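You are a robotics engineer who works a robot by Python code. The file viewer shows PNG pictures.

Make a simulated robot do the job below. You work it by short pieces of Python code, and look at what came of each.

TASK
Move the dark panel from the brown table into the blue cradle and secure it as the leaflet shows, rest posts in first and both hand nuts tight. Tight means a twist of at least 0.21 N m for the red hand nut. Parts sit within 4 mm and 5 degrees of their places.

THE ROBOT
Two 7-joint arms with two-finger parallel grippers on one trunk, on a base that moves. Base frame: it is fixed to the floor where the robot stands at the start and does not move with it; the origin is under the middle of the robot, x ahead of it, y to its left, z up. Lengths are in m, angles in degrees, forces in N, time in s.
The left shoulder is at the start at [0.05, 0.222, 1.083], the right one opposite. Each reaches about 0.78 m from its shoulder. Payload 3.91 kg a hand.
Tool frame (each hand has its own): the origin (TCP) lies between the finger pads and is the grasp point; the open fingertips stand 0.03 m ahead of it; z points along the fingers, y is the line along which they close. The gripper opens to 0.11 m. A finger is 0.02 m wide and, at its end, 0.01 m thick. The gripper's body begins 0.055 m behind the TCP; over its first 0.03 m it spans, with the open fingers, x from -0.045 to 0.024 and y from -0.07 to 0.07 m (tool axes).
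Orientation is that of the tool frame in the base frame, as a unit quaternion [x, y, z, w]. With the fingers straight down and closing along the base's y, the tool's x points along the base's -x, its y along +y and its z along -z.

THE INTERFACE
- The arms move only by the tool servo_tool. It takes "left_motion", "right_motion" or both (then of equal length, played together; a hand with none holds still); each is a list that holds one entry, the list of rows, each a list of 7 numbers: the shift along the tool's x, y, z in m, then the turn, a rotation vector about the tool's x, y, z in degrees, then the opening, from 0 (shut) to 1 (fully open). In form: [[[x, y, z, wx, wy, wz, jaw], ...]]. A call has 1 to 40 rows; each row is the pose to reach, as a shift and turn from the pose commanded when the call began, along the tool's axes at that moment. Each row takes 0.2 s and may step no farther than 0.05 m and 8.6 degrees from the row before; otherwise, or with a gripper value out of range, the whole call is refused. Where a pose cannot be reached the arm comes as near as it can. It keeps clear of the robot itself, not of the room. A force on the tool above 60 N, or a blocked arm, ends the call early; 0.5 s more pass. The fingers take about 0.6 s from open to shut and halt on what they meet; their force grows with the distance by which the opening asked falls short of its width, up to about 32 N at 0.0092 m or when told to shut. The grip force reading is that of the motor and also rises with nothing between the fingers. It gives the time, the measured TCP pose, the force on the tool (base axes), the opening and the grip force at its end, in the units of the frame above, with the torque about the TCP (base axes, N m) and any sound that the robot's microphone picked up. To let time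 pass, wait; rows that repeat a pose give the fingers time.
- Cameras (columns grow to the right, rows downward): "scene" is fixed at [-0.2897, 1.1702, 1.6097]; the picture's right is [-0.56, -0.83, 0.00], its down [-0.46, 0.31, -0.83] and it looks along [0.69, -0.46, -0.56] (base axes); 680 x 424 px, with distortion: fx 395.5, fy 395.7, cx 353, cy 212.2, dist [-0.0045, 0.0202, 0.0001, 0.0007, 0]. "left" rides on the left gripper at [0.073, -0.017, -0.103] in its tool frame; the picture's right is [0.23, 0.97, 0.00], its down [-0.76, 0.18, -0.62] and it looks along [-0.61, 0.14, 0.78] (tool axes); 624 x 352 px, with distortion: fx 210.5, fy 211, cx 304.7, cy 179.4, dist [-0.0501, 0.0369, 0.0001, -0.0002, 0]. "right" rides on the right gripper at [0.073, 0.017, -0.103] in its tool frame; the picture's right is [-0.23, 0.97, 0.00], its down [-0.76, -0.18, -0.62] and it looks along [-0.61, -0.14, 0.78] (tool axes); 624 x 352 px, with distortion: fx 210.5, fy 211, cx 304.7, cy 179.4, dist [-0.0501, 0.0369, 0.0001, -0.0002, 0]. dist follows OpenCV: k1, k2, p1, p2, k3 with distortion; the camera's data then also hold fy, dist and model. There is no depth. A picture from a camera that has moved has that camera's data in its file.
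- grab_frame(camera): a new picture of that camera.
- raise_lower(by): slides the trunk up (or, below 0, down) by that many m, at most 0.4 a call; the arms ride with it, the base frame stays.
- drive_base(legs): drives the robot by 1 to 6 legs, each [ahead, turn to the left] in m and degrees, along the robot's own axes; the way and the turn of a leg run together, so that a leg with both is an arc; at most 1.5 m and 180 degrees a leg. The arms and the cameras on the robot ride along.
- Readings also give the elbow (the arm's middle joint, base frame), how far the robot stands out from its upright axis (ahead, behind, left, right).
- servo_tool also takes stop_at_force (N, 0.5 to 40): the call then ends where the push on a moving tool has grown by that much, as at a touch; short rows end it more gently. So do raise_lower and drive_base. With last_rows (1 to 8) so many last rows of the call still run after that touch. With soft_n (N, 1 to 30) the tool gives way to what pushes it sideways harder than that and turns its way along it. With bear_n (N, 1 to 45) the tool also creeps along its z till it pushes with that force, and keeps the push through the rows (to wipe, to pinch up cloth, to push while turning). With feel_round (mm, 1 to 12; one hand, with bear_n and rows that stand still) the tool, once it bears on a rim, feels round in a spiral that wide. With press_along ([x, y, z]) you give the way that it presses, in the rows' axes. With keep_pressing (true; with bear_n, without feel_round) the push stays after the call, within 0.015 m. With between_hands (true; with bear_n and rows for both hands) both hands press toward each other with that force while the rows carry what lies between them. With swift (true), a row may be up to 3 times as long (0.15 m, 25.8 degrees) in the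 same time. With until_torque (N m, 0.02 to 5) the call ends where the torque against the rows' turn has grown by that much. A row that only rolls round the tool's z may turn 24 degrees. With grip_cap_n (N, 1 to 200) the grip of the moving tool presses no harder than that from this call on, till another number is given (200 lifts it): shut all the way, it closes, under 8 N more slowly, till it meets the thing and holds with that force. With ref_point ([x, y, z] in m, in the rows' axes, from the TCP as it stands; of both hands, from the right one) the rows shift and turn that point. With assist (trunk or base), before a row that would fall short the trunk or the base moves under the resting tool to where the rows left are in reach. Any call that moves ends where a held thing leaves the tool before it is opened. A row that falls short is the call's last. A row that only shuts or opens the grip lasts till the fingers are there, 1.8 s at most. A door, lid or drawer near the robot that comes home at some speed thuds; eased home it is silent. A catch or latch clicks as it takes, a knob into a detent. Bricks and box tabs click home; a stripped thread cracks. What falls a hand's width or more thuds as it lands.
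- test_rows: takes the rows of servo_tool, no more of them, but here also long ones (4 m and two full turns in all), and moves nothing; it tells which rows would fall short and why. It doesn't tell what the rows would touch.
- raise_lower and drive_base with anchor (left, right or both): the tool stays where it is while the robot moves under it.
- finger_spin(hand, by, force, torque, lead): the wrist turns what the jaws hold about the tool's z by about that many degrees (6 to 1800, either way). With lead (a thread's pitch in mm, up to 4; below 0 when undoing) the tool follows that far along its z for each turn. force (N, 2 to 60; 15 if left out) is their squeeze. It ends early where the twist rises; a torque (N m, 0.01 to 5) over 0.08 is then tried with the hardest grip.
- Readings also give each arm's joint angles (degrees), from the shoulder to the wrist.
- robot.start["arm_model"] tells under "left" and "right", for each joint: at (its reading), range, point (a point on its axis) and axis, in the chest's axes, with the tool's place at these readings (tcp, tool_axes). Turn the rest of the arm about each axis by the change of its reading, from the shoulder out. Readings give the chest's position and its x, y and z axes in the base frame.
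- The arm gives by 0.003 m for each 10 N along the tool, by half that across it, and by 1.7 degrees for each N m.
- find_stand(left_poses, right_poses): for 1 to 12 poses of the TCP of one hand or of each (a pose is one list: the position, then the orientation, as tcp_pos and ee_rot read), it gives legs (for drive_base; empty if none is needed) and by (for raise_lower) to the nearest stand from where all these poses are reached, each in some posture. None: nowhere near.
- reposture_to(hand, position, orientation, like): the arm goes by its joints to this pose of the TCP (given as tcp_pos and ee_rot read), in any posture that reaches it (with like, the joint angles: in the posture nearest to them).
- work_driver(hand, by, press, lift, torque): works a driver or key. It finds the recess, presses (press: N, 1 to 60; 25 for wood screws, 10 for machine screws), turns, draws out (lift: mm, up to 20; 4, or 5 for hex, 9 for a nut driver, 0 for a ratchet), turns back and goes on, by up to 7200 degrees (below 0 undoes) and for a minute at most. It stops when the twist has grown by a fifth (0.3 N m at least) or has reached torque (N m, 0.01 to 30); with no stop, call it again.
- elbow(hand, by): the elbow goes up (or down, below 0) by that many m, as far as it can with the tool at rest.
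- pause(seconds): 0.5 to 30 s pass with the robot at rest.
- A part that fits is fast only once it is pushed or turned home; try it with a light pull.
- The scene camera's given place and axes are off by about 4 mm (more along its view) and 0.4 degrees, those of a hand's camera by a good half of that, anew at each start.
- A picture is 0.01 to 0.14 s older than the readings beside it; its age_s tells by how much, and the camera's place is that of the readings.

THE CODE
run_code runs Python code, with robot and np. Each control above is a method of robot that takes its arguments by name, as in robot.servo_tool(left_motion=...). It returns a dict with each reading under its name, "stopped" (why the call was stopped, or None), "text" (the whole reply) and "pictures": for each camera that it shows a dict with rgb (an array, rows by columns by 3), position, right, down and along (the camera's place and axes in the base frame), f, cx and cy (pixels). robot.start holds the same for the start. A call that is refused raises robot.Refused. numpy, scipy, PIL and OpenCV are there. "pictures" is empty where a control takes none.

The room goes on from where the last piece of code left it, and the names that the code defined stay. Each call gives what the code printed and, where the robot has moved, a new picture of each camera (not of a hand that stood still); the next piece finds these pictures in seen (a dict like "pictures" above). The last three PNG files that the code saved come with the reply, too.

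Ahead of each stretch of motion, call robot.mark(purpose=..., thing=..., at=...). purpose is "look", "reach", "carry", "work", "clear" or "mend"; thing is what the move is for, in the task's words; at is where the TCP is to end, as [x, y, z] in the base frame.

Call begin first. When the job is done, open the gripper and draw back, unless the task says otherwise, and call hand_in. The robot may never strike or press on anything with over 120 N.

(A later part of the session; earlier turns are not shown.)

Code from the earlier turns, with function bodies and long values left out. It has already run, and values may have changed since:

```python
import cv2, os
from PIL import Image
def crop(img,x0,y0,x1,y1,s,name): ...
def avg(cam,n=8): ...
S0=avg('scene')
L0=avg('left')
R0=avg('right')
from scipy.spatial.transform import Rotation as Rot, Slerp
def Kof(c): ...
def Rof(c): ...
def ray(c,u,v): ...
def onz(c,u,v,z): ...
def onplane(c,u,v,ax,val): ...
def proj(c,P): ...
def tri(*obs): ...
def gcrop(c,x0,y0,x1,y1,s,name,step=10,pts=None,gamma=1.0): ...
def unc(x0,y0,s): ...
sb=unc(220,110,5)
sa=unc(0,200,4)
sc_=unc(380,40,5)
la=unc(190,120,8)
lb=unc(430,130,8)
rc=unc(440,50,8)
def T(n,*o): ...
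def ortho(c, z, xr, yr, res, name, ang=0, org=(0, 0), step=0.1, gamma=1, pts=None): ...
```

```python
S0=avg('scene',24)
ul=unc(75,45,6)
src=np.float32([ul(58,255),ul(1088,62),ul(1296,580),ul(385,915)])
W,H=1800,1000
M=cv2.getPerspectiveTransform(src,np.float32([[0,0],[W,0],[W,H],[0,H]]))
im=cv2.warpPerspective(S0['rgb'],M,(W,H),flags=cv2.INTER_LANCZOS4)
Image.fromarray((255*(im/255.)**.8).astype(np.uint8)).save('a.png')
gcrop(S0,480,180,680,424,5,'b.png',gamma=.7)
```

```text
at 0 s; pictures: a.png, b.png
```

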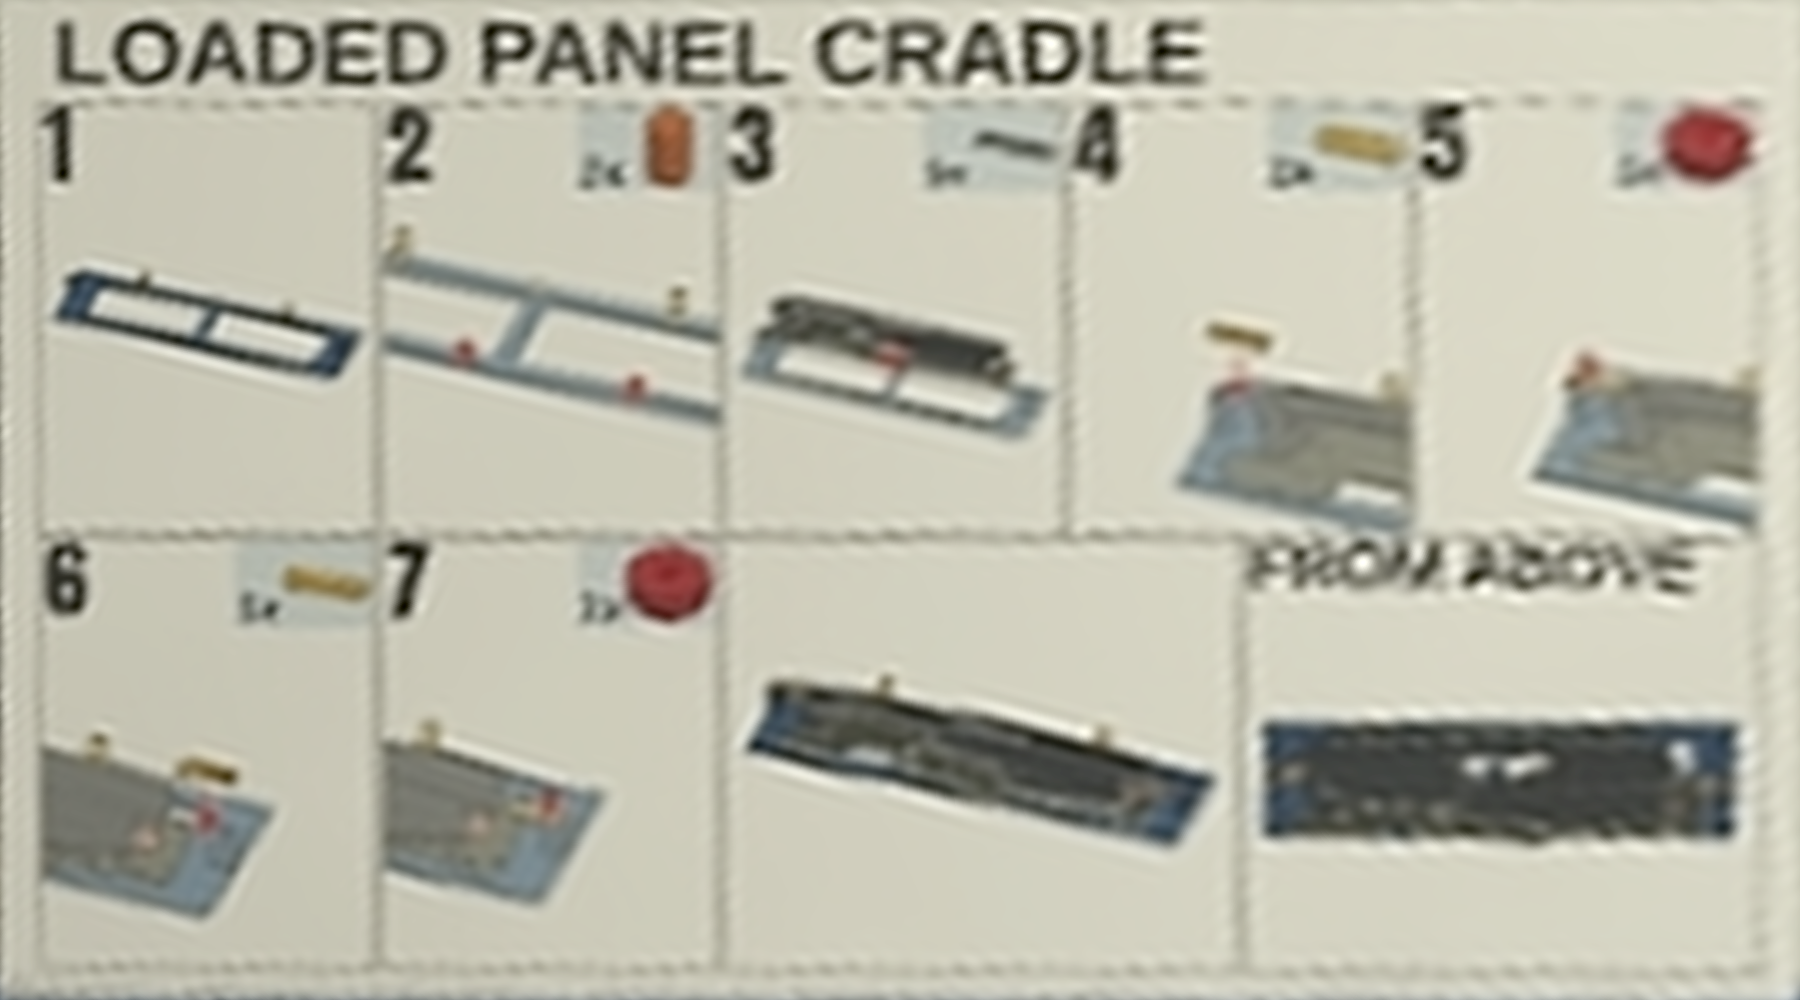

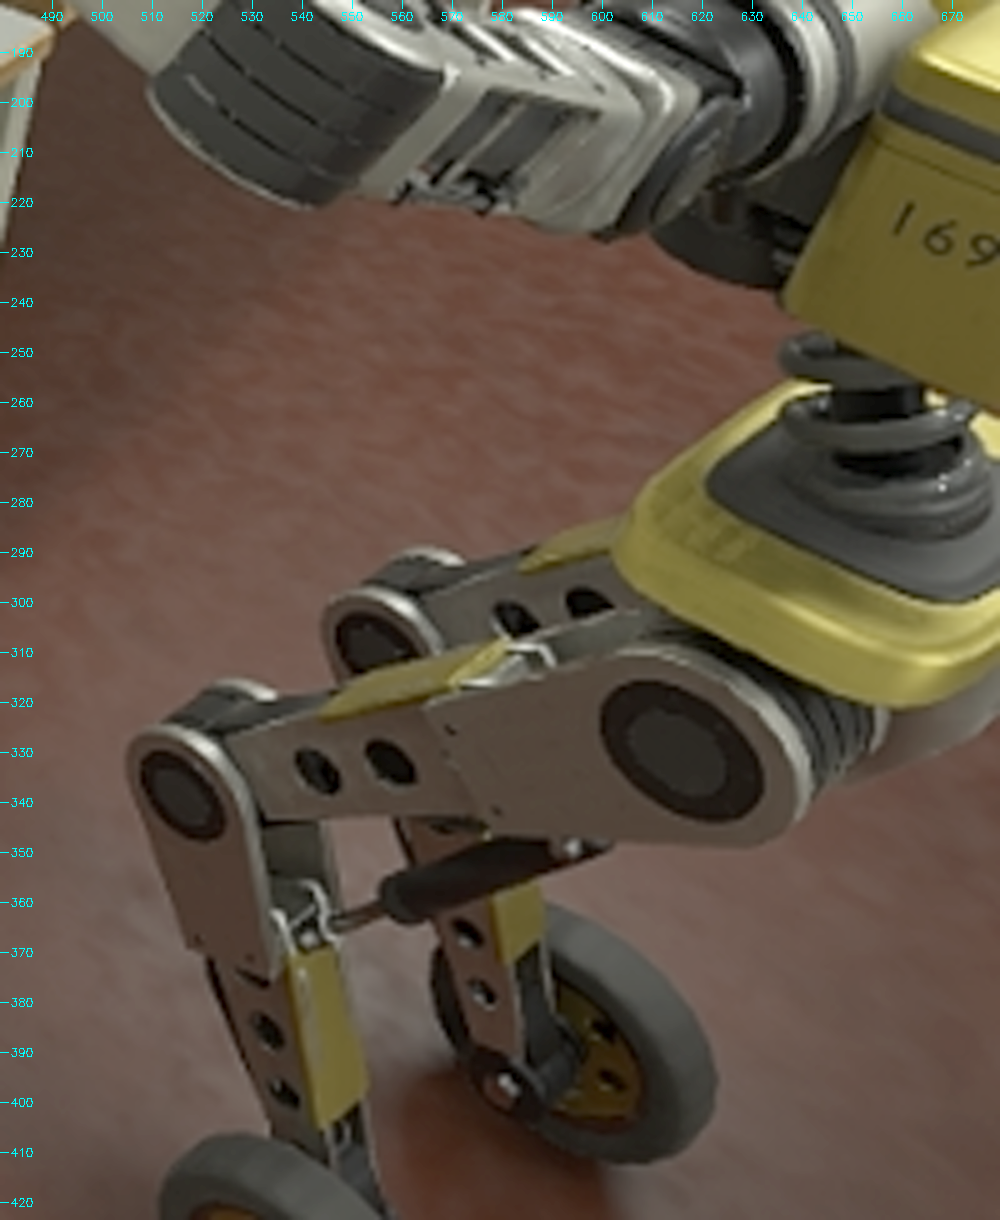

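```python
ANG=10.95
RT=Rot.from_euler('z',ANG,degrees=True)
def W(a,b=None,z=None):
    return RT.apply(np.array(a if b is None else [a,b,z],float))
def Tb(P): return RT.inv().apply(np.array(P,float))
for n,c,u,v,z in [('skirt',L0,512,137,0),('skirt',L0,623,8,0),('leg far left',L0,508,90,0),('leg mid',L0,197,76,0),('leg mid2',L0,176,74,0),('leg mid R',R0,301,84,0),('leg mid2 R',R0,282,93,0),('leg right',R0,97,182,0),('skirt R',S0,615,91,0)]:
    print(n,Tb(onz(c,u,v,z)))
for n,uv,z in [('brown far corner',sc_(622,160),.80),('brown right front',sc_(1188,268),.80),('brown left front',sc_(560,705),.80),('tower foot',sb(1008,272),.80),('rest L',sa(408,322),.80),('restR',sb(518,345),.80),('restM',sa(935,83),.8),('rest front L',sa(222,847),.8)]:
    print(n,Tb(onz(S0,*uv,z)))
print(Tb(T('brown corner',(S0,sc_(560,705)),(R0,unc(0,170,5)(1303,30)))))
ST=dict(robot.start)
def upd(r,show=True):
    for k,v in r.items():
        if k not in('pictures',): ST[k]=v
    if show: print(r['text'])
    return r
def pose(h): return np.array(ST[h+'_tcp_pos'],float),Rot.from_quat(ST[h+'_ee_rot'])
DOWN=Rot.from_quat([0,1,0,0])
def ori(yaw=0,pitch=0,roll=0):
    # table frame; pitch>0 tilts the fingers forward (before yaw); roll>0 tilts the fingers to the left
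    return RT*Rot.from_euler('z',yaw,degrees=True)*Rot.from_euler('x',roll,degrees=True)*Rot.from_euler('y',-pitch,degrees=True)*DOWN
def P7(p,R): return list(map(float,p))+list(map(float,R.as_quat()))
print(robot.find_stand(left_poses=[P7(W(.601,.447,.823),ori()),P7(W(.693,.759,.85),ori())],right_poses=[P7(W(.606,.389,.823),ori()),P7(W(.7065,.242,.85),ori())])['text'])
```

```text
skirt [0.8901 1.6748 0.    ]
skirt [0.3355 1.6654 0.    ]
leg far left [0.6231 1.4688 0.    ]
leg mid [ 0.6162 -0.1758  0.    ]
leg mid2 [ 0.6105 -0.2814  0.    ]
leg mid R [ 0.5879 -0.1651  0.    ]
leg mid2 R [ 0.5877 -0.2764  0.    ]
leg right [ 0.5854 -1.777   0.    ]
skirt R [ 1.2278 -4.987   0.    ]
brown far corner [ 1.3523 -1.855   0.8   ]
brown right front [ 0.5612 -1.8682  0.8   ]
brown left front [ 0.5522 -0.2199  0.8   ]
tower foot [ 0.8506 -0.1342  0.8   ]
rest L [1.0576 1.1264 0.8   ]
restR [1.0591 0.2657 0.8   ]
restM [1.0551 0.6941 0.8   ]
rest front L [0.7024 1.3216 0.8   ]
brown corner [ 0.5878 -0.1247  0.7899] [5.2071 5.2071]
[ 0.5534 -0.2341  0.7899]
legs: [[0.0, 59.0], [0.4373, 0.0], [0.0, -59.0]]
by: 0.0
at 0 s; pictures: scene
```

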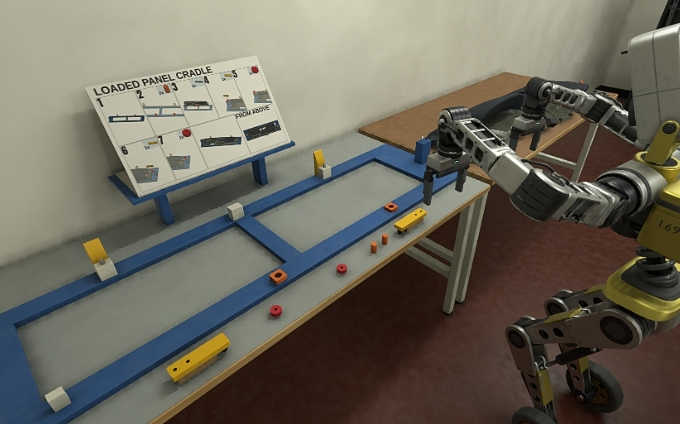

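```python
def base():
    c=np.array(ST['chest position']); ax=np.array(ST['chest axes'])
    p=Tb(c); h=np.degrees(np.arctan2(ax[0][1],ax[0][0]))-ANG
    return p[0],p[1],h
def mark(purpose,thing,at): robot.mark(purpose=purpose,thing=thing,at=[float(x) for x in at])
def wrap(x): return (x+180)%360-180
def brief():
    for h in('left','right'):
        p,R=pose(h); e=(RT.inv()*R*DOWN.inv()).as_euler('ZXY',degrees=True)
        print(h,'T',Tb(p),'yaw,pitch,roll',np.round([e[0],-e[2],e[1]],1),'F',Tb(ST[h+'_contact_force']).round(1),'M',Tb(ST[h+'_wrist_torque']).round(2),'w',ST[h+'_gripper_width'],'g',ST[h+'_grip_force'],'q',ST[h+'_joint angles'])
    print('base',np.round(base(),4),'odo',ST['robot x, y, heading'],'chest z',ST['chest position'][2],'clock',ST['clock'],'stopped',ST['stopped'],'out',ST['stands out'])
a0,b0,h0=base()
da,db=0.2-a0,0.48-b0
th=np.degrees(np.arctan2(db,da))
mark('reach','rest post',W(.606,.389,.823))
r=upd(robot.drive_base(legs=[[0,float(th-h0)],[float(np.hypot(da,db)),0],[0,float(-th)]]))
brief()
```

```text
clock: 9.4
left_tcp_pos: [0.3638, 1.0131, 1.0656]
left_ee_rot: [-0.092, 0.996, 0.0, 0.0]
left_contact_force: [0.2, -0.6, 0.1]
left_wrist_torque: [-0.02, -0.01, -0.03]
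left_gripper_width: 0.11
left_grip_force: 0.1
left_joint angles: [4.9, 112.3, 9.4, 100.5, 114.9, -99.3, 13.5]
left_elbow: [0.082, 1.0097, 1.2033]
right_tcp_pos: [0.5063, 0.6, 1.0517]
right_ee_rot: [-0.092, 0.996, -0.001, 0.0]
right_contact_force: [0.6, 0.0, 0.6]
right_wrist_torque: [0.02, -0.02, 0.0]
right_gripper_width: 0.1099
right_grip_force: 0.1
right_joint angles: [101.1, 8.8, -73.5, 86.3, -79.7, 108.5, -99.2]
right_elbow: [0.4936, 0.3276, 1.1473]
trunk travel left (down, up): [-0.325, 0.157]
robot x, y, heading: [0.111, 0.5085, 10.5]
stands out: [0.448, 0.293, 0.562, 0.311]
chest position: [0.1116, 0.5104, 1.0831]
chest axes: [[0.9831, 0.1831, 0.0001], [-0.1831, 0.9831, -0.0001], [-0.0001, 0.0001, 1.0]]
left T [0.5496 0.9256 1.0656] yaw,pitch,roll [-0.4 -0.   0. ] F [ 0.1 -0.6  0.1] M [-0.02 -0.01 -0.03] w 0.11 g 0.1 q [4.9, 112.3, 9.4, 100.5, 114.9, -99.3, 13.5]
right T [0.6111 0.4929 1.0517] yaw,pitch,roll [-0.4 -0.  -0.1] F [ 0.6 -0.1  0.6] M [ 0.02 -0.02  0.  ] w 0.1099 g 0.1 q [101.1, 8.8, -73.5, 86.3, -79.7, 108.5, -99.2]
base [ 0.2065  0.4799 -0.3997] odo [0.111, 0.5085, 10.5] chest z 1.0831 clock 9.4 stopped None out [0.448, 0.293, 0.562, 0.311]
at 9 s; pictures: scene, right, left
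```

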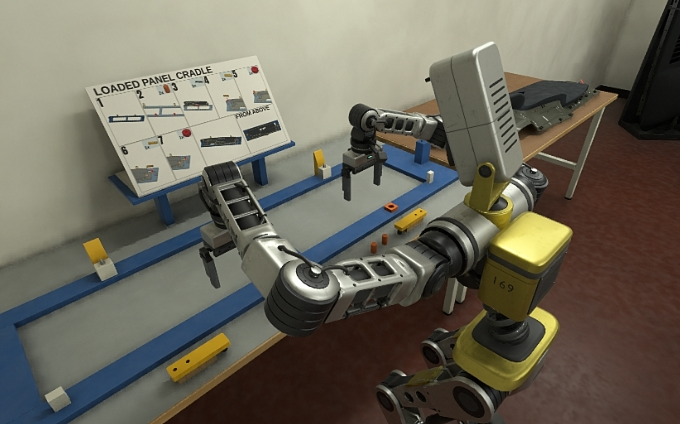

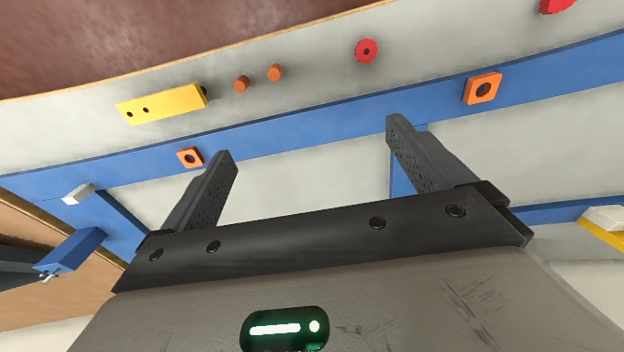

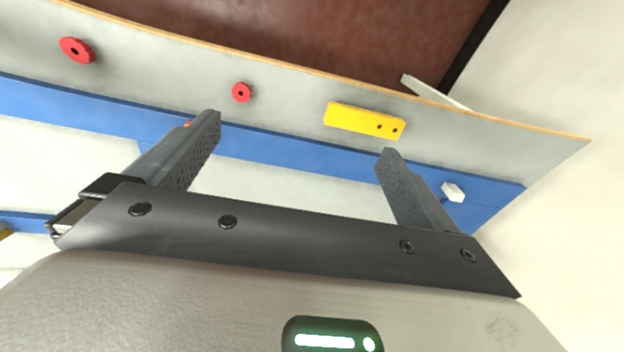

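```python
S1=avg('scene'); L1=avg('left'); R1=avg('right')
gcrop(R1,105,50,305,180,8,'a.png')
gcrop(R1,335,0,595,120,6,'b.png')
gcrop(L1,40,20,420,150,4,'c.png')
for c,h in((L1,'left'),(R1,'right')):
    p,R=pose(h); print(R.inv().apply(c['position']-p), R.inv().apply(c['along']))
```

```text
[ 0.0726 -0.0169 -0.103 ] [-0.6078  0.142   0.7814]
[ 0.0728  0.0164 -0.1028] [-0.6066 -0.1399  0.7827]
at 9 s; pictures: a.png, b.png, c.png
```

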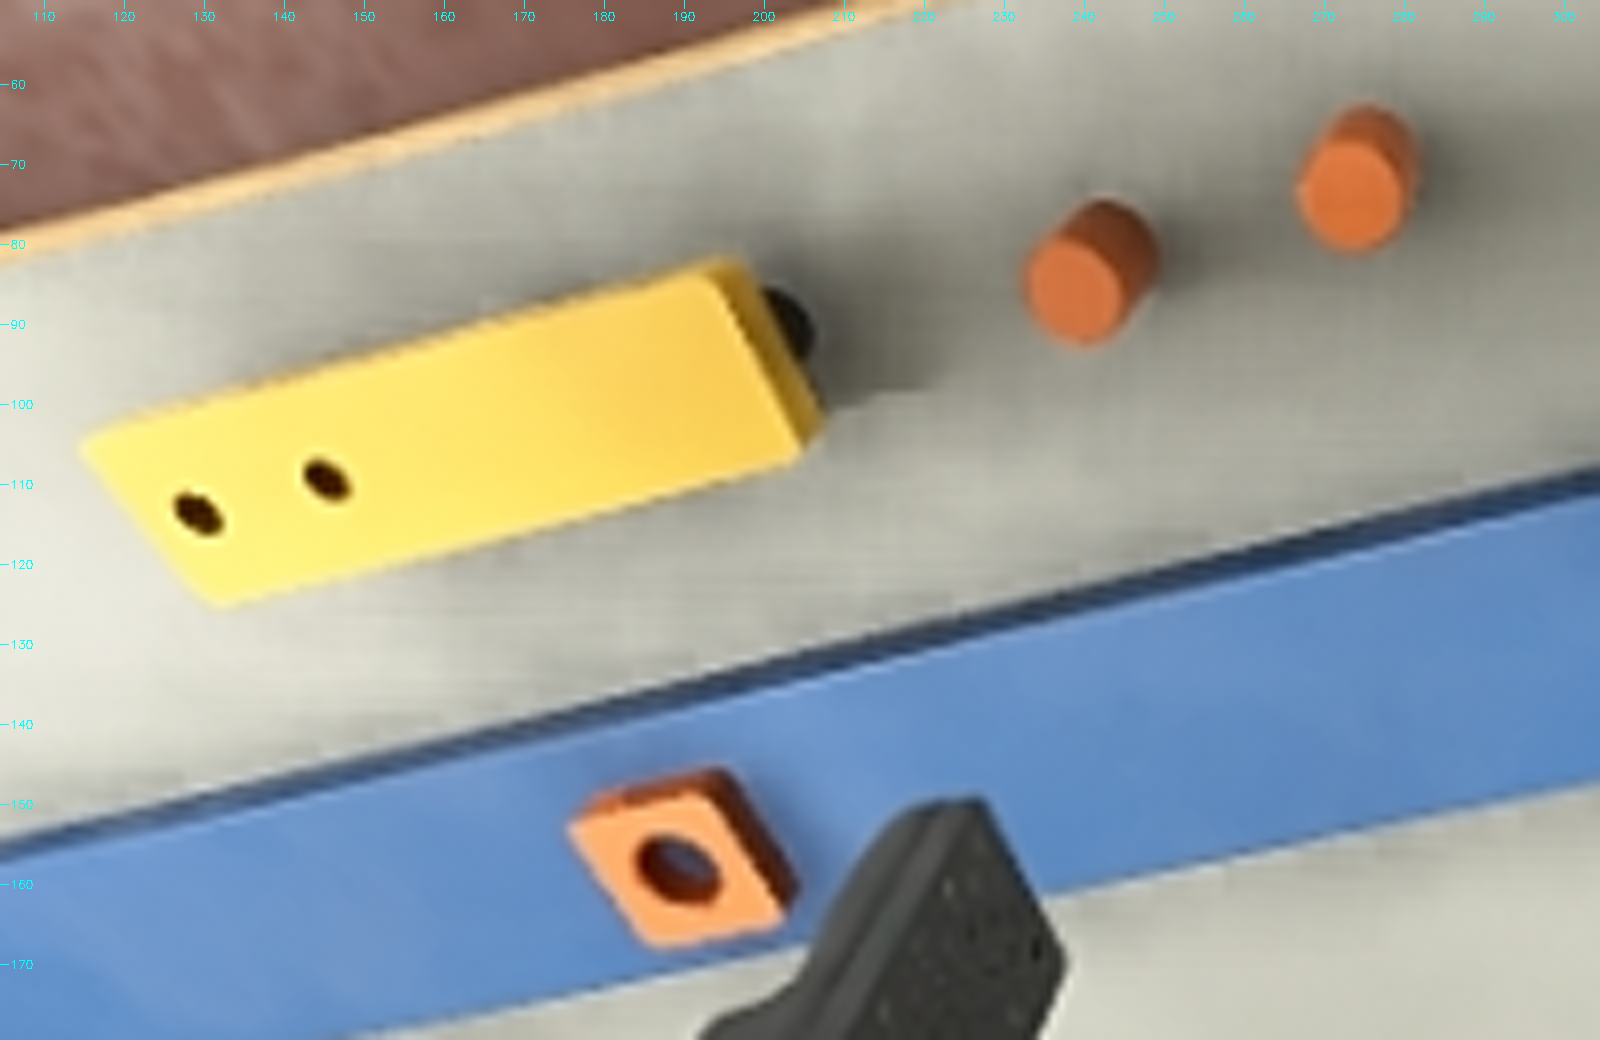

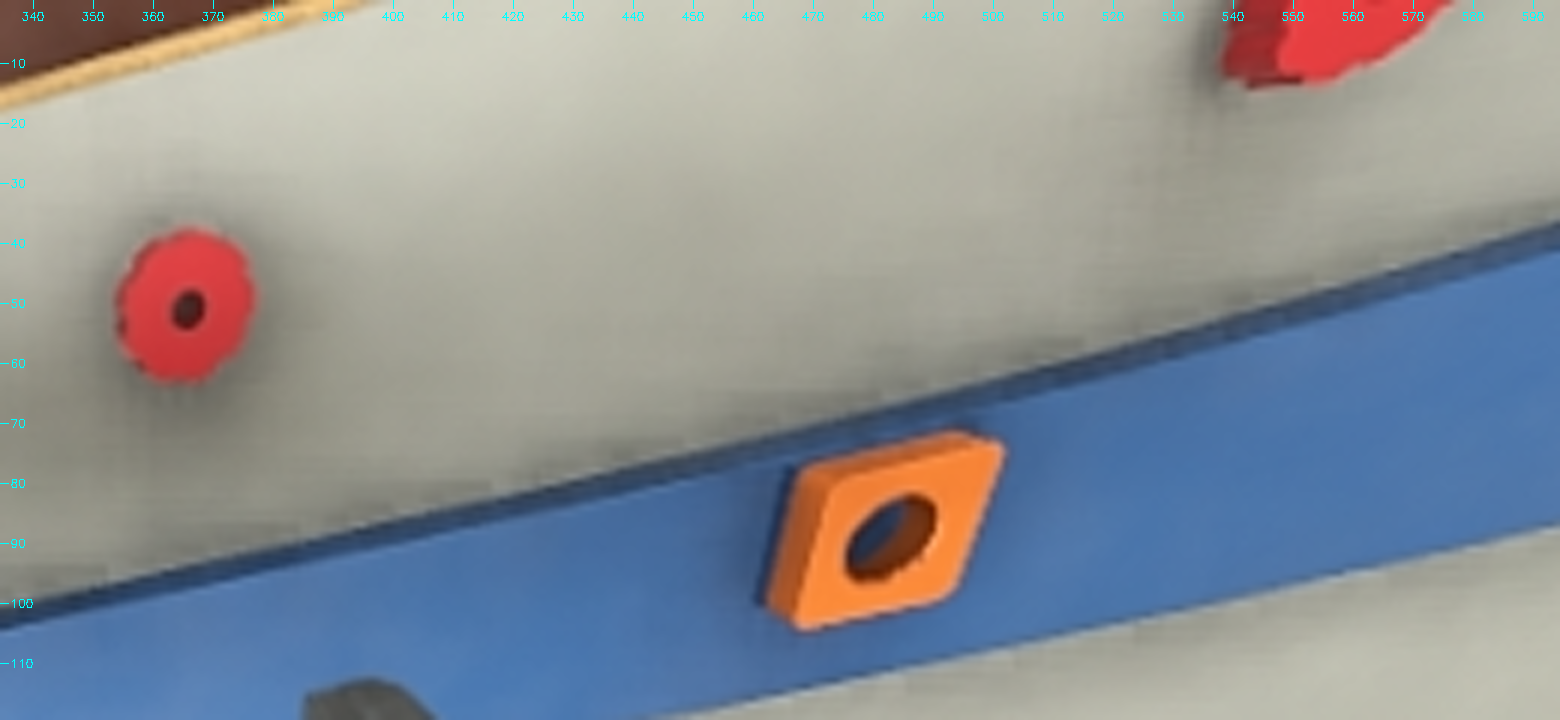

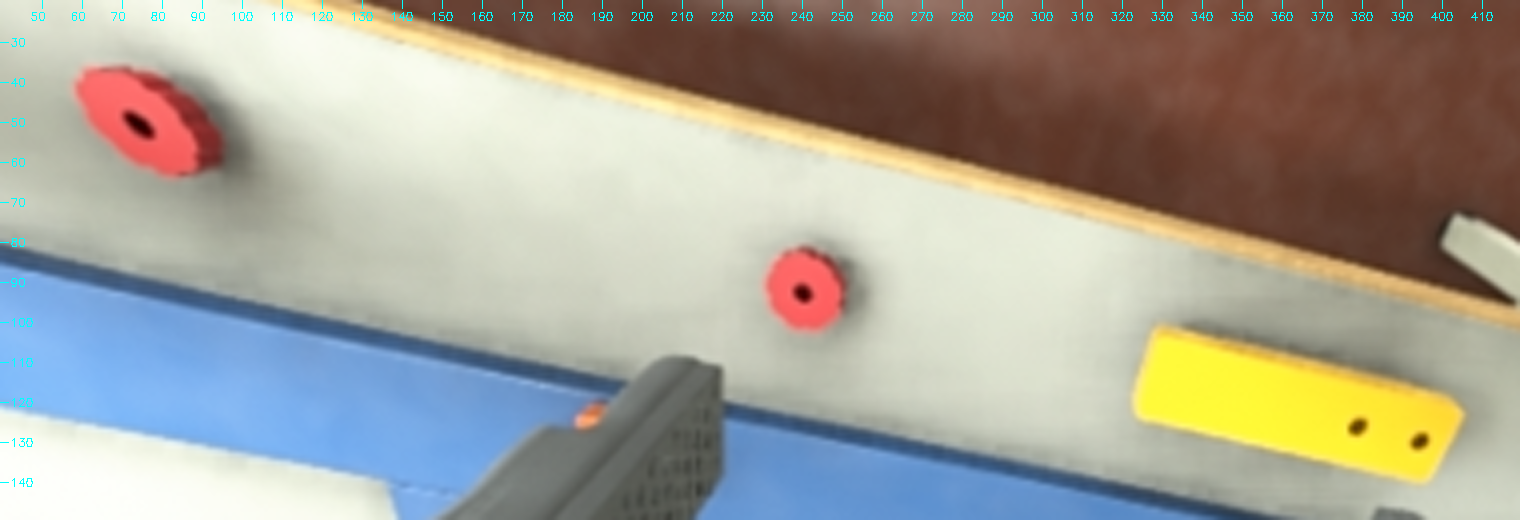

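```python
from scipy.optimize import least_squares
VIEW={'S':('scene',S0),'L0':('left',L0),'R0':('right',R0),'L1':('left',L1),'R1':('right',R1)}
OBS=[]
def ob(n,v,uv,s=0.4): 
    global OBS
    OBS=[o for o in OBS if not(o[0]==n and o[1]==v)]+[(n,v,np.array(uv,float),s)]
ra=unc(105,50,8); rb=unc(335,0,6); lc=unc(40,20,4)
for n,v,uv in [('cR1','S',sb(1005,506)),('cR1','L0',la(195,383)),('cR1','R0',rc(418,605)),('cR1','R1',ra(198,513)),
 ('cR2','S',sb(979,523)),('cR2','L0',la(315,387)),('cR2','R0',rc(589,549)),('cR2','R1',ra(326,480)),
 ('p1','S',sb(825,626)),('p1','L0',la(948,397)),('p1','R1',ra(1074,290)),
 ('p2','S',sb(770,667)),('p2','L0',la(1171,391)),('p2','R1',ra(1351,196)),
 ('sR','S',sb(855,482)),('sR','R0',rc(524,892)),('sR','R1',ra(678,870)),
 ('sL','S',sb(292,825)),('sL','L0',lb(238,612)),('sL','R1',rb(891,538)),
 ('nL','S',sb(279,996)),('nL','L0',lb(605,350)),('nL','L1',lc(802,292)),
 ('nR','S',sb(609,787)),('nR','R1',rb(188,309)),('nR','L1',lc(139,125)),
 ('cL1','S',sa(700,678)),('cL1','L1',lc(1419,441)),('cL2','S',sa(751,645)),('cL2','L1',lc(1357,427))]: ob(n,v,uv)
CAL={k:np.zeros(6) for k in('scene','left','right')}
def corr(c,d):
    R=Rof(c); c2=dict(c); c2['position']=np.array(c['position'])+R@d[:3]
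    R2=R@Rot.from_rotvec(d[3:]).as_matrix(); c2['right'],c2['down'],c2['along']=R2.T; return c2
PT={};VC={}
def bundle(show=True):
    names=sorted({o[0] for o in OBS if sum(q[0]==o[0] for q in OBS)>1}); vs=list(VIEW); cams=list(CAL)
    obs=[o for o in OBS if o[0] in names]
    P0=[tri(*[(VIEW[o[1]][1],*o[2]) for o in obs if o[0]==n])[0] for n in names]
    x0=np.concatenate([np.zeros(18+6*len(vs)),np.ravel(P0)])
    def cams_(x): return {v:corr(VIEW[v][1],x[6*cams.index(VIEW[v][0]):][:6]+x[18+6*i:][:6]) for i,v in enumerate(vs)}
    byv={v:[o for o in obs if o[1]==v] for v in vs}
    def f(x):
        C=cams_(x);P=x[18+6*len(vs):].reshape(-1,3);r=[]
        for v in vs:
            if byv[v]: r.append(((proj(C[v],P[[names.index(o[0]) for o in byv[v]]])-np.array([o[2] for o in byv[v]]))/np.array([[o[3]] for o in byv[v]])).ravel())
        r.append(x[:6]/np.r_[.004,.004,.007,[.006]*3]); r.append(x[6:18]/np.tile(np.r_[[.002]*3,[.004]*3],2))
        r.append(x[18:18+6*len(vs)]/np.tile(np.r_[[.0004]*3,[.0012]*3],len(vs)))
        return np.concatenate(r)
    s=least_squares(f,x0,x_scale=1e-3); x=s.x
    for i,k in enumerate(cams): CAL[k]=x[6*i:6*i+6]
    VC.update(cams_(x)); P=x[18+6*len(vs):].reshape(-1,3)
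    cov=np.linalg.inv(s.jac.T@s.jac); sd=np.sqrt(np.diag(cov))[18+6*len(vs):].reshape(-1,3)
    for n,p_,e in zip(names,P,sd):
        PT[n]=p_
        if show is True or (show and n in show): print(n,Tb(p_),'sd',(e*1e3).round(1),{o[1]:round(float(np.linalg.norm(proj(VC[o[1]],p_)[0]-o[2])),1) for o in obs if o[0]==n})
    for k in CAL: print(k,(CAL[k][:3]*1e3).round(1),np.degrees(CAL[k][3:]).round(2))
bundle()
c=VC['R1']
print('post dia',np.linalg.norm(onz(c,*ra(1298,196),PT['p2'][2])-onz(c,*ra(1404,196),PT['p2'][2])))
print('sock dia',np.linalg.norm(onz(c,*rb(848,538),PT['sL'][2])-onz(c,*rb(934,538),PT['sL'][2])))
print('nut dia',np.linalg.norm(onz(c,*rb(124,309),PT['nR'][2])-onz(c,*rb(253,309),PT['nR'][2])))
for n,uv in [('p1',sb(824,667)),('p2',sb(769,709))]:
    o,d=ray(VC['S'],*uv); t=((PT[n]-o)[:2]@d[:2])/(d[:2]@d[:2]); print(n,'bottom',Tb(o+t*d))
for uv in [ra(75,443),ra(708,270),ra(808,458),ra(212,612)]: print(Tb(onz(c,*uv,PT['cR1'][2])))
```

```text
cL1 [0.6015 1.1028 0.8217] sd [2.2 2.4 3.3] {'S': 0.0, 'L1': 0.0}
cL2 [0.6017 1.0729 0.8214] sd [2.2 2.3 3.4] {'S': 0.1, 'L1': 0.0}
cR1 [0.5945 0.2    0.8241] sd [1.9 1.9 1.8] {'S': 0.1, 'L0': 0.1, 'R0': 0.0, 'R1': 0.0}
cR2 [0.5948 0.2299 0.8239] sd [1.9 1.9 1.8] {'S': 0.2, 'L0': 0.1, 'R0': 0.1, 'R1': 0.1}
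nL [0.6046 0.8275 0.7996] sd [2.  1.8 2.1] {'S': 0.1, 'L0': 0.0, 'L1': 0.1}
nR [0.6    0.5868 0.7995] sd [1.9 1.8 1.9] {'S': 0.1, 'R1': 0.0, 'L1': 0.1}
p1 [0.5987 0.3896 0.8154] sd [2.  1.8 2.1] {'S': 0.2, 'L0': 0.1, 'R1': 0.1}
p2 [0.5956 0.4468 0.8147] sd [1.9 1.7 2.1] {'S': 0.2, 'L0': 0.2, 'R1': 0.1}
sL [0.6891 0.7549 0.8205] sd [2.  2.  2.1] {'S': 0.1, 'L0': 0.2, 'R1': 0.1}
sR [0.6996 0.2391 0.8136] sd [2.1 2.  2. ] {'S': 0.2, 'R0': 0.1, 'R1': 0.1}
scene [ 1.  -0.2  0.6] [-0.07  0.26  0.17]
left [ 1.3 -0.2  2. ] [ 0.   -0.02  0.15]
right [-1.1  0.6 -1.6] [-0.    0.03 -0.08]
post dia 0.019843715583131756
sock dia 0.02160145960932416
nut dia 0.03177392878832292
p1 bottom [0.5981 0.3891 0.7817]
p2 bottom [0.5954 0.4467 0.7807]
[0.5772 0.1873 0.8241]
[0.5774 0.3275 0.8241]
[0.6139 0.3277 0.8241]
[0.6134 0.1869 0.8241]
at 9 s; pictures: none, as the robot has not moved
```

```python
from scipy.interpolate import PchipInterpolator
JAW={'left':1.0,'right':1.0}
def mkpath(h,wps):
    p0,R0_=pose(h); ps=[p0]+[np.array(w[0],float) for w in wps]; Rs=[R0_]+[w[1] for w in wps]; js=[JAW[h]]+[w[2] for w in wps]
    d=[max(np.linalg.norm(ps[i+1]-ps[i])/.05,np.degrees((Rs[i].inv()*Rs[i+1]).magnitude())/8.6,1e-3) for i in range(len(wps))]
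    s=np.r_[0,np.cumsum(d)]; L=s[-1]; s=s/L
    fp=PchipInterpolator(s,Tb(np.array(ps))); fr=Slerp(s,Rot.concatenate(Rs))
    def row(t):
        t=min(max(t,0),1); p=W(fp(t)); R=fr(t)
        return list(map(float,np.r_[R0_.inv().apply(p-p0),np.degrees((R0_.inv()*R).as_rotvec()),np.interp(t,s,js)]))
    return row,L
def ease(n):
    v=np.ones(n)
    if n>=4: v[0]=v[-1]=.45
    if n>=7: v[0]=v[-1]=.33; v[1]=v[-2]=.7
    return np.cumsum(v)/v.sum()
def okrows(rows,v):
    a=np.array([[0]*7]+rows); dp=np.linalg.norm(np.diff(a[:,:3],axis=0),axis=1).max()
    R=Rot.from_rotvec(a[:,3:6],degrees=True); dr=np.degrees((R[:-1].inv()*R[1:]).magnitude()).max()
    dr=max(dr,np.linalg.norm(np.diff(a[:,3:6],axis=0),axis=1).max())
    return dp<=.05*v and dr<=8.6*min(.97,max(v,.3)*1.2)
def plan(L=None,R=None,v=.7,n=None):
    ps={h:mkpath(h,w)[0] for h,w in(('left',L),('right',R)) if w}
    for m in range(n or 1,41):
        rows={h+'_motion':[[f(t) for t in ease(m)]] for h,f in ps.items()}
        if all(okrows(x[0],v) for x in rows.values()): break
    return rows
def go(L=None,R=None,v=.7,n=None,hold=0,**kw):
    rows=plan(L,R,v,n)
    for k in rows: rows[k][0]+= [rows[k][0][-1]]*hold
    r=upd(robot.servo_tool(**rows,**kw),False)
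    for k in rows: JAW[k.split('_')[0]]=rows[k][0][-1][6]
    extra(r); brief(); return r
def extra(r):
    keys=('clock','left_','right_','trunk travel','robot x','stands out','chest ')
    for l in r['text'].split('\n'):
        if not l.startswith(keys): print('>>',l)
def test(L=None,R=None,v=.9):
    print(robot.test_rows(**plan(L,R,v))['text'])
def grip(j_left=None,j_right=None,n=1,**kw):
    rows={h+'_motion':[[[0,0,0,0,0,0,float(j)]]*n] for h,j in(('left',j_left),('right',j_right)) if j is not None}
    r=upd(robot.servo_tool(**rows,**kw),False)
    for k in rows: JAW[k.split('_')[0]]=rows[k][0][-1][6]
    extra(r); brief(); return r
p1=Tb(PT['p1']);p2=Tb(PT['p2']);sR=Tb(PT['sR']);sL=Tb(PT['sL'])
Lw=[(W(.62,.70,.93),ori(),.42)]; Rw=[(W(p1[0],p1[1],.875),ori(),.42)]
test(Lw,Rw)
mark('reach','rest post',W(p1[0],p1[1],.828))
r=go(Lw,Rw)
```

```text
every row is in reach
>> left joints allow a turn about the tool's z of: [220.0, -130.0]
>> right joints allow a turn about the tool's z of: [270.0, -70.0]
left T [0.6186 0.6995 0.9289] yaw,pitch,roll [0.1 0.1 0.1] F [-0.2  0.4 -0.6] M [-0.03 -0.04  0.02] w 0.0461 g 0.1 q [-45.2, 138.2, 39.3, 111.9, 115.5, -64.4, 50.0]
right T [0.5984 0.3896 0.8731] yaw,pitch,roll [-0.   0.4  0.1] F [-0.6 -0.7 -0.7] M [-0.03  0.01  0.  ] w 0.0462 g 0.1 q [90.4, 32.2, -94.4, 110.4, -91.4, 85.8, -102.1]
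base [ 0.2066  0.4799 -0.4176] odo [0.111, 0.5085, 10.4] chest z 1.0835 clock 11.9 stopped None out [0.458, 0.293, 0.485, 0.422]
at 12 s; pictures: scene, right, left
```

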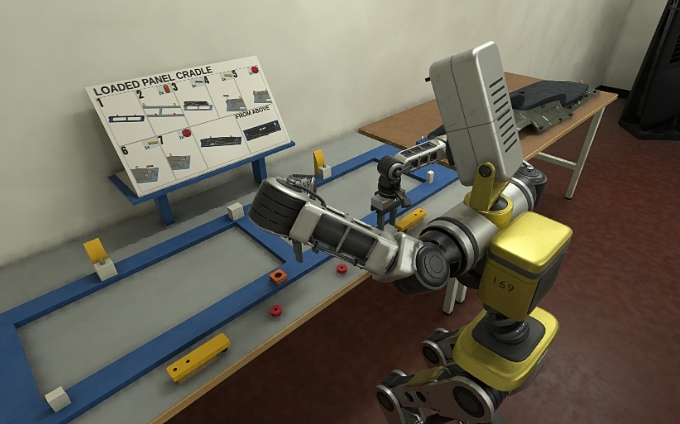

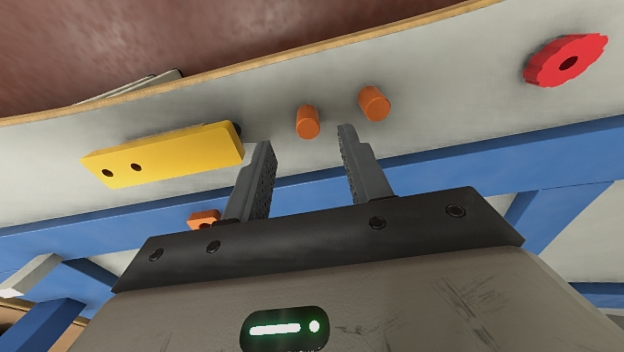

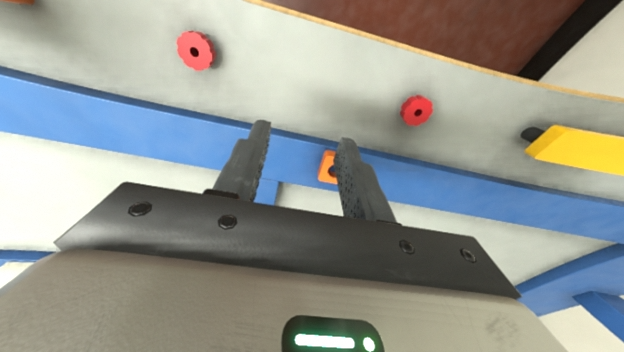

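```python
def snap(cam,name,n=6):
    c=avg(cam,n); VIEW[name]=(cam,c); VC[name]=corr(c,CAL[cam]); return VC[name]
def circ(P,r,n=16,dz=0): return np.array(P)+np.array([[r*np.cos(t),r*np.sin(t),dz] for t in np.linspace(0,2*np.pi,n,endpoint=False)])
R2=snap('right','R2'); L2=snap('left','L2')
p,R=pose('right'); w=ST['right_gripper_width']
tips=[p+R.apply([x,y*w/2,.03]) for x in(-.01,.01) for y in(-1,1)]
gcrop(R2,240,70,410,180,9,'a.png',pts=proj(R2,np.vstack([circ(PT['p1'],.01),circ(PT['p2'],.01),circ(PT['p1'],.01,dz=-.035),tips])))
def blob(c,u,v,r=8,dark=True,ch=0,frac=.5):
    x0,y0=max(0,int(round(u))-r),max(0,int(round(v))-r)
    a=cv2.resize(c['rgb'][y0:y0+2*r+1,x0:x0+2*r+1,ch].astype(np.float32),None,fx=8,fy=8,interpolation=cv2.INTER_CUBIC)
    if not dark: a=-a
    cy,cx=int((v-y0+.5)*8),int((u-x0+.5)*8); sub=a[max(0,cy-20):cy+20,max(0,cx-20):cx+20]; iy,ix=np.unravel_index(sub.argmin(),sub.shape); iy+=max(0,cy-20); ix+=max(0,cx-20)
    th=sub.min()+frac*(np.percentile(a,70)-sub.min())
    n,lab=cv2.connectedComponents((a<th).astype(np.uint8)); ys,xs=np.nonzero(lab==lab[iy,ix])
    return np.array([x0+(xs.mean()+.5)/8-.5,y0+(ys.mean()+.5)/8-.5]),len(xs)/64
def auto(v,names,r=9):
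    for n in names:
        uv=proj(VC[v],PT[n])[0]; b,a=blob(VC[v],*uv,r); print(v,n,uv.round(1),(b-uv).round(2),a); ob(n,v,b)
auto('R2',['cR1','cR2']);auto('R2',['nR'],14);auto('L2',['nR','nL'])
```

```text
R2 cR1 [104.7 171.7] [2.28 0.83] 54.953125
R2 cR2 [133.2 165.7] [2.36 0.97] 55.109375
R2 nR [566.2  60.8] [1.71 2.03] 143.875
L2 nR [194.4  52.7] [-0.49 -1.09] 58.765625
L2 nL [417.3 112.9] [ 0.33 -0.6 ] 38.75
at 12 s; pictures: a.png
```

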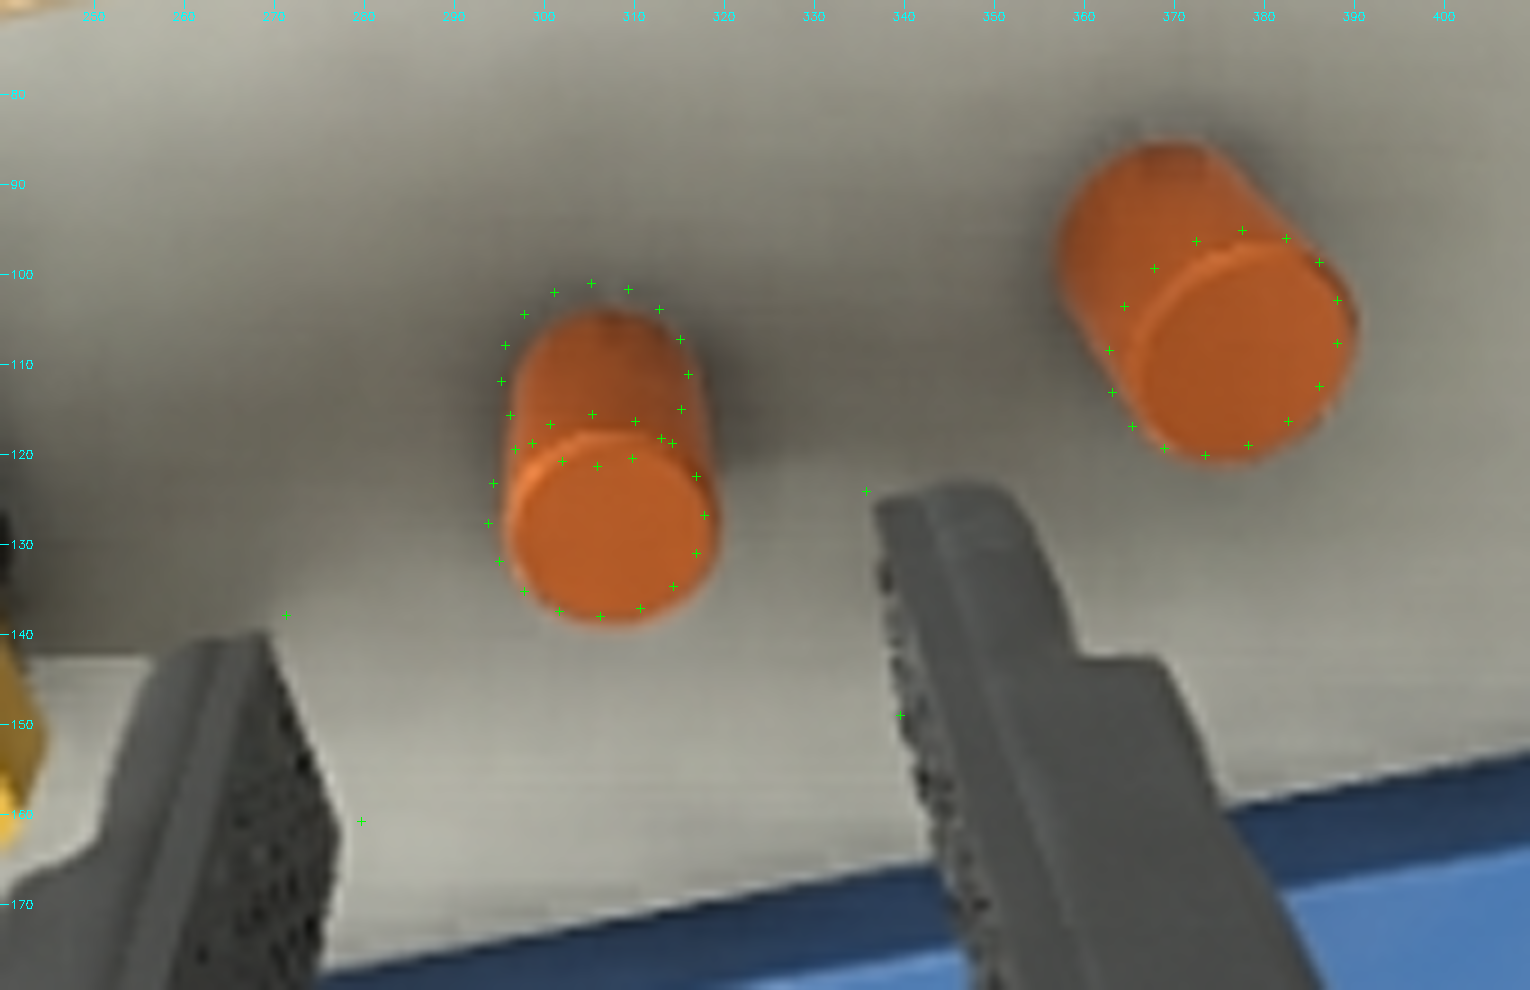

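```python
u=unc(240,70,9)
ob('p1','R2',u(612,532));ob('p2','R2',u(1244,358))
bundle()
p,R=pose('right'); c=VIEW['R2'][1]; print(R.inv().apply(c['position']-p), R.inv().apply(c['along']))
p1=Tb(PT['p1']);p2=Tb(PT['p2']);sR=Tb(PT['sR']);sL=Tb(PT['sL'])
mark('reach','rest post',W(p1[0],p1[1],.829))
r=go(R=[(W(p1[0],p1[1],.829),ori(),.42)],v=.35)
r=grip(j_right=0)
```

```text
cL1 [0.6014 1.1027 0.8227] sd [2.  2.2 3.2] {'S': 0.0, 'L1': 0.0}
cL2 [0.6016 1.0728 0.8224] sd [2.  2.1 3.2] {'S': 0.1, 'L1': 0.1}
cR1 [0.5948 0.2008 0.8238] sd [1.7 1.7 1.7] {'S': 0.1, 'L0': 0.2, 'R0': 0.1, 'R1': 0.0, 'R2': 0.0}
cR2 [0.5952 0.2308 0.8237] sd [1.7 1.7 1.7] {'S': 0.1, 'L0': 0.2, 'R0': 0.0, 'R1': 0.1, 'R2': 0.1}
nL [0.6046 0.8279 0.8004] sd [1.6 1.6 1.8] {'S': 0.1, 'L0': 0.0, 'L1': 0.1, 'L2': 0.0}
nR [0.6001 0.5872 0.8001] sd [1.5 1.5 1.6] {'S': 0.1, 'R1': 0.2, 'L1': 0.1, 'R2': 0.2, 'L2': 0.1}
p1 [0.5988 0.3903 0.8159] sd [1.7 1.5 2. ] {'S': 0.1, 'L0': 0.1, 'R1': 0.1, 'R2': 0.0}
p2 [0.5954 0.4477 0.8156] sd [1.6 1.5 1.8] {'S': 0.2, 'L0': 0.3, 'R1': 0.2, 'R2': 0.1}
sL [0.6888 0.7552 0.8212] sd [1.7 1.8 2. ] {'S': 0.0, 'L0': 0.2, 'R1': 0.1}
sR [0.6998 0.24   0.8138] sd [1.9 1.8 1.8] {'S': 0.2, 'R0': 0.1, 'R1': 0.0}
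scene [ 1.1 -0.5  1.6] [-0.08  0.24  0.2 ]
left [1.7 0.9 2.2] [0.08 0.   0.15]
right [-1.9 -0.5 -1.9] [-0.15  0.15 -0.07]
[ 0.0722  0.017  -0.1038] [-0.6063 -0.1423  0.7824]
>> right joints allow a turn about the tool's z of: [280.0, -70.0]
left T [0.6184 0.6999 0.9292] yaw,pitch,roll [ 0.1  0.2 -0. ] F [-0.3  0.3 -0.4] M [-0.03  0.04 -0.02] w 0.0461 g 0.1 q [-45.1, 138.1, 39.2, 111.9, 115.6, -64.4, 49.9]
right T [0.5983 0.3909 0.8305] yaw,pitch,roll [-0.2 -0.5  0. ] F [-0.2 -0.1 -0.2] M [0.   0.   0.02] w 0.0462 g 0.1 q [85.8, 31.4, -97.3, 108.4, -96.0, 82.2, -102.7]
base [ 0.2065  0.4799 -0.4176] odo [0.111, 0.5085, 10.4] chest z 1.0835 clock 12.9 stopped None out [0.458, 0.293, 0.486, 0.42]
>> right joints allow a turn about the tool's z of: [280.0, -70.0]
left T [0.6184 0.6999 0.9292] yaw,pitch,roll [ 0.1  0.2 -0. ] F [ 0.3 -0.1  0.3] M [ 0.    0.01 -0.01] w 0.0461 g 0.0 q [-45.1, 138.1, 39.2, 111.9, 115.6, -64.4, 49.9]
right T [0.5982 0.3909 0.8305] yaw,pitch,roll [-0.2 -0.4  0.2] F [-0.1  1.1 -0.5] M [ 0.02 -0.02  0.  ] w 0.0182 g 31.9 q [85.8, 31.4, -97.3, 108.5, -96.0, 82.2, -102.6]
base [ 0.2065  0.4799 -0.4176] odo [0.111, 0.5085, 10.4] chest z 1.0835 clock 13.4 stopped None out [0.458, 0.293, 0.486, 0.42]
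at 13 s; pictures: scene, right
```

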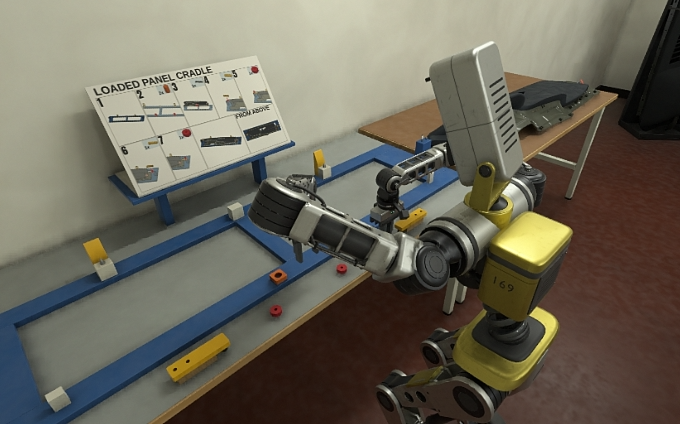

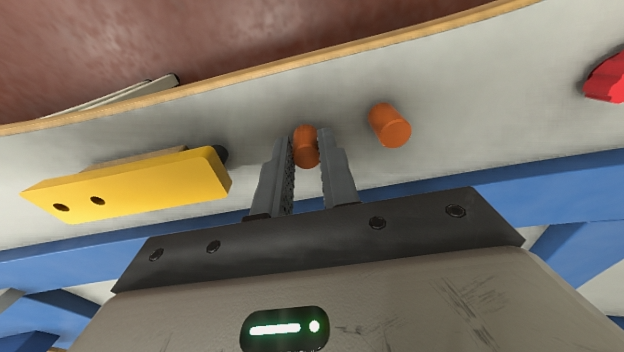

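```python
Rw=[(W(p1[0]+.01,p1[1]-.005,.885),ori(),0),(W(.665,.31,.902),ori(),0),(W(sR[0],sR[1],.885),ori(),0)]
Lw=[(W(p2[0],p2[1]+.04,.89),ori(),.42),(W(p2[0],p2[1],.868),ori(),.42)]
test(Lw,Rw)
t=robot.test_rows(**plan(Lw,Rw))['text']
if 'every row' in t:
    mark('carry','rest post',W(sR[0],sR[1],.85))
    r=go(Lw,Rw,v=.6)
```

```text
left hand would fall short: row 4, 5, 6, 7, 8 (row 4: joint 1, 2 at its end (1 is at the shoulder); short by 0.02 m and 0.0 degrees; the last pose is in reach with the trunk moved by -0.25 m; with assist the robot looks for a place from which the rows are in reach)
at 13 s; pictures: scene
```

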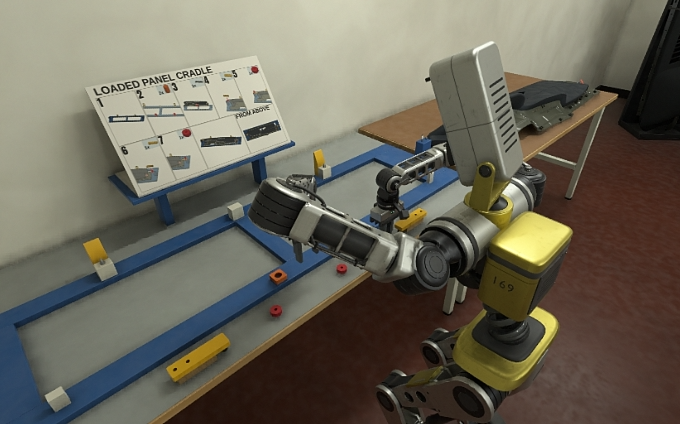

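```python
AM=robot.start['arm_model']
def fk(h,q,full=False):
    m=AM[h]; R=np.eye(3); t=np.zeros(3); pts=[]
    for i in range(7):
        pt=np.array(m['point'][i]); ax=np.array(m['axis'][i]); ax=ax/np.linalg.norm(ax)
        pts.append(R@pt+t)
        Ri=cv2.Rodrigues(ax*np.radians(q[i]-m['at'][i]))[0]
        t=R@(pt-Ri@pt)+t; R=R@Ri
    p=R@np.array(m['tcp'])+t; Rt=R@np.array(m['tool_axes']).T
    return (p,Rt,pts) if full else (p,Rt)
def chest(): return np.array(ST['chest position']),Rot.from_matrix(np.array(ST['chest axes']).T)
def ik(h,p,R,q0,ch=None,wq=1e-5):
    c,Rc=ch or chest(); pl=Rc.inv().apply(np.array(p)-c); Rl=(Rc.inv()*R).as_matrix()
    rg=np.array(AM[h]['range']); q0=np.clip(np.array(q0,float),rg[:,0]+2,rg[:,1]-2)
    def f(q):
        a,b=fk(h,q); return np.r_[a-pl,.3*cv2.Rodrigues(b.T@Rl)[0].ravel(),wq*(q-q0)]
    s=least_squares(f,q0,bounds=(rg[:,0]+1,rg[:,1]-1)); return s.x,np.linalg.norm(s.fun[:6])
c,Rc=chest()
for h in('left','right'):
    p,Rt=fk(h,ST[h+'_joint angles']); print(h,c+Rc.apply(p)-pose(h)[0])
for q0 in ([95,25,-95,100,90,-85,0],[95,25,95,100,90,-85,0],[95,25,-95,100,-90,85,-100]):
    q,e=ik('left',W(p2[0],p2[1],.88),ori(),q0); print(q.round(0),e,Tb(c+Rc.apply(fk('left',q,True)[2][3])))
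q,e=ik('left',W(p2[0],p2[1],.88),ori(),[95,25,-95,100,90,-85,90])
qs=np.array(ST['left_joint angles'])
for t in np.linspace(0,1,9):
    p,Rt,pts=fk('left',qs+(q-qs)*t,True); print(Tb(c+Rc.apply(p)),Rt[:,2],Tb(c+Rc.apply(pts[3])))
```

```text
left [0.0001 0.0001 0.    ]
right [-0.0008  0.0003 -0.0004]
[ 96.  10. -99.  96.  95. -82.  86.] 1.1678097910913348e-06 [0.554  0.7307 1.1092]
[ 98. -22. 146.  30.  51.  91. 171.] 0.22188695781579978 [0.5373 0.5986 1.1053]
[ 92.  10. -95.  96. -88.  85. -94.] 1.851157325493518e-07 [0.5547 0.7326 1.093 ]
[0.6186 0.6999 0.9292] [ 0.0053 -0.     -1.    ] [0.4334 0.8899 1.2348]
[0.6201 0.8187 0.9532] [ 0.0977 -0.0268 -0.9949] [0.3534 0.9491 1.2203]
[0.5968 0.8814 0.932 ] [ 0.1403 -0.1527 -0.9783] [0.2956 0.9869 1.1628]
[0.588  0.8725 0.8828] [ 0.1432 -0.3431 -0.9283] [0.2801 0.9993 1.0825]
[0.6031 0.7995 0.8424] [ 0.0831 -0.5245 -0.8473] [0.3125 0.9851 1.0077]
[0.6224 0.6886 0.8339] [-0.0457 -0.6129 -0.7889] [0.3809 0.9463 0.9645]
[0.6232 0.575  0.8508] [-0.1786 -0.549  -0.8166] [0.4613 0.887  0.9678]
[0.606  0.4895 0.8699] [-0.1937 -0.3263 -0.9252] [0.5264 0.8135 1.0159]
[0.5954 0.4477 0.88  ] [-0. -0. -1.] [0.5547 0.7326 1.0928]
at 13 s; pictures: none, as the robot has not moved
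```

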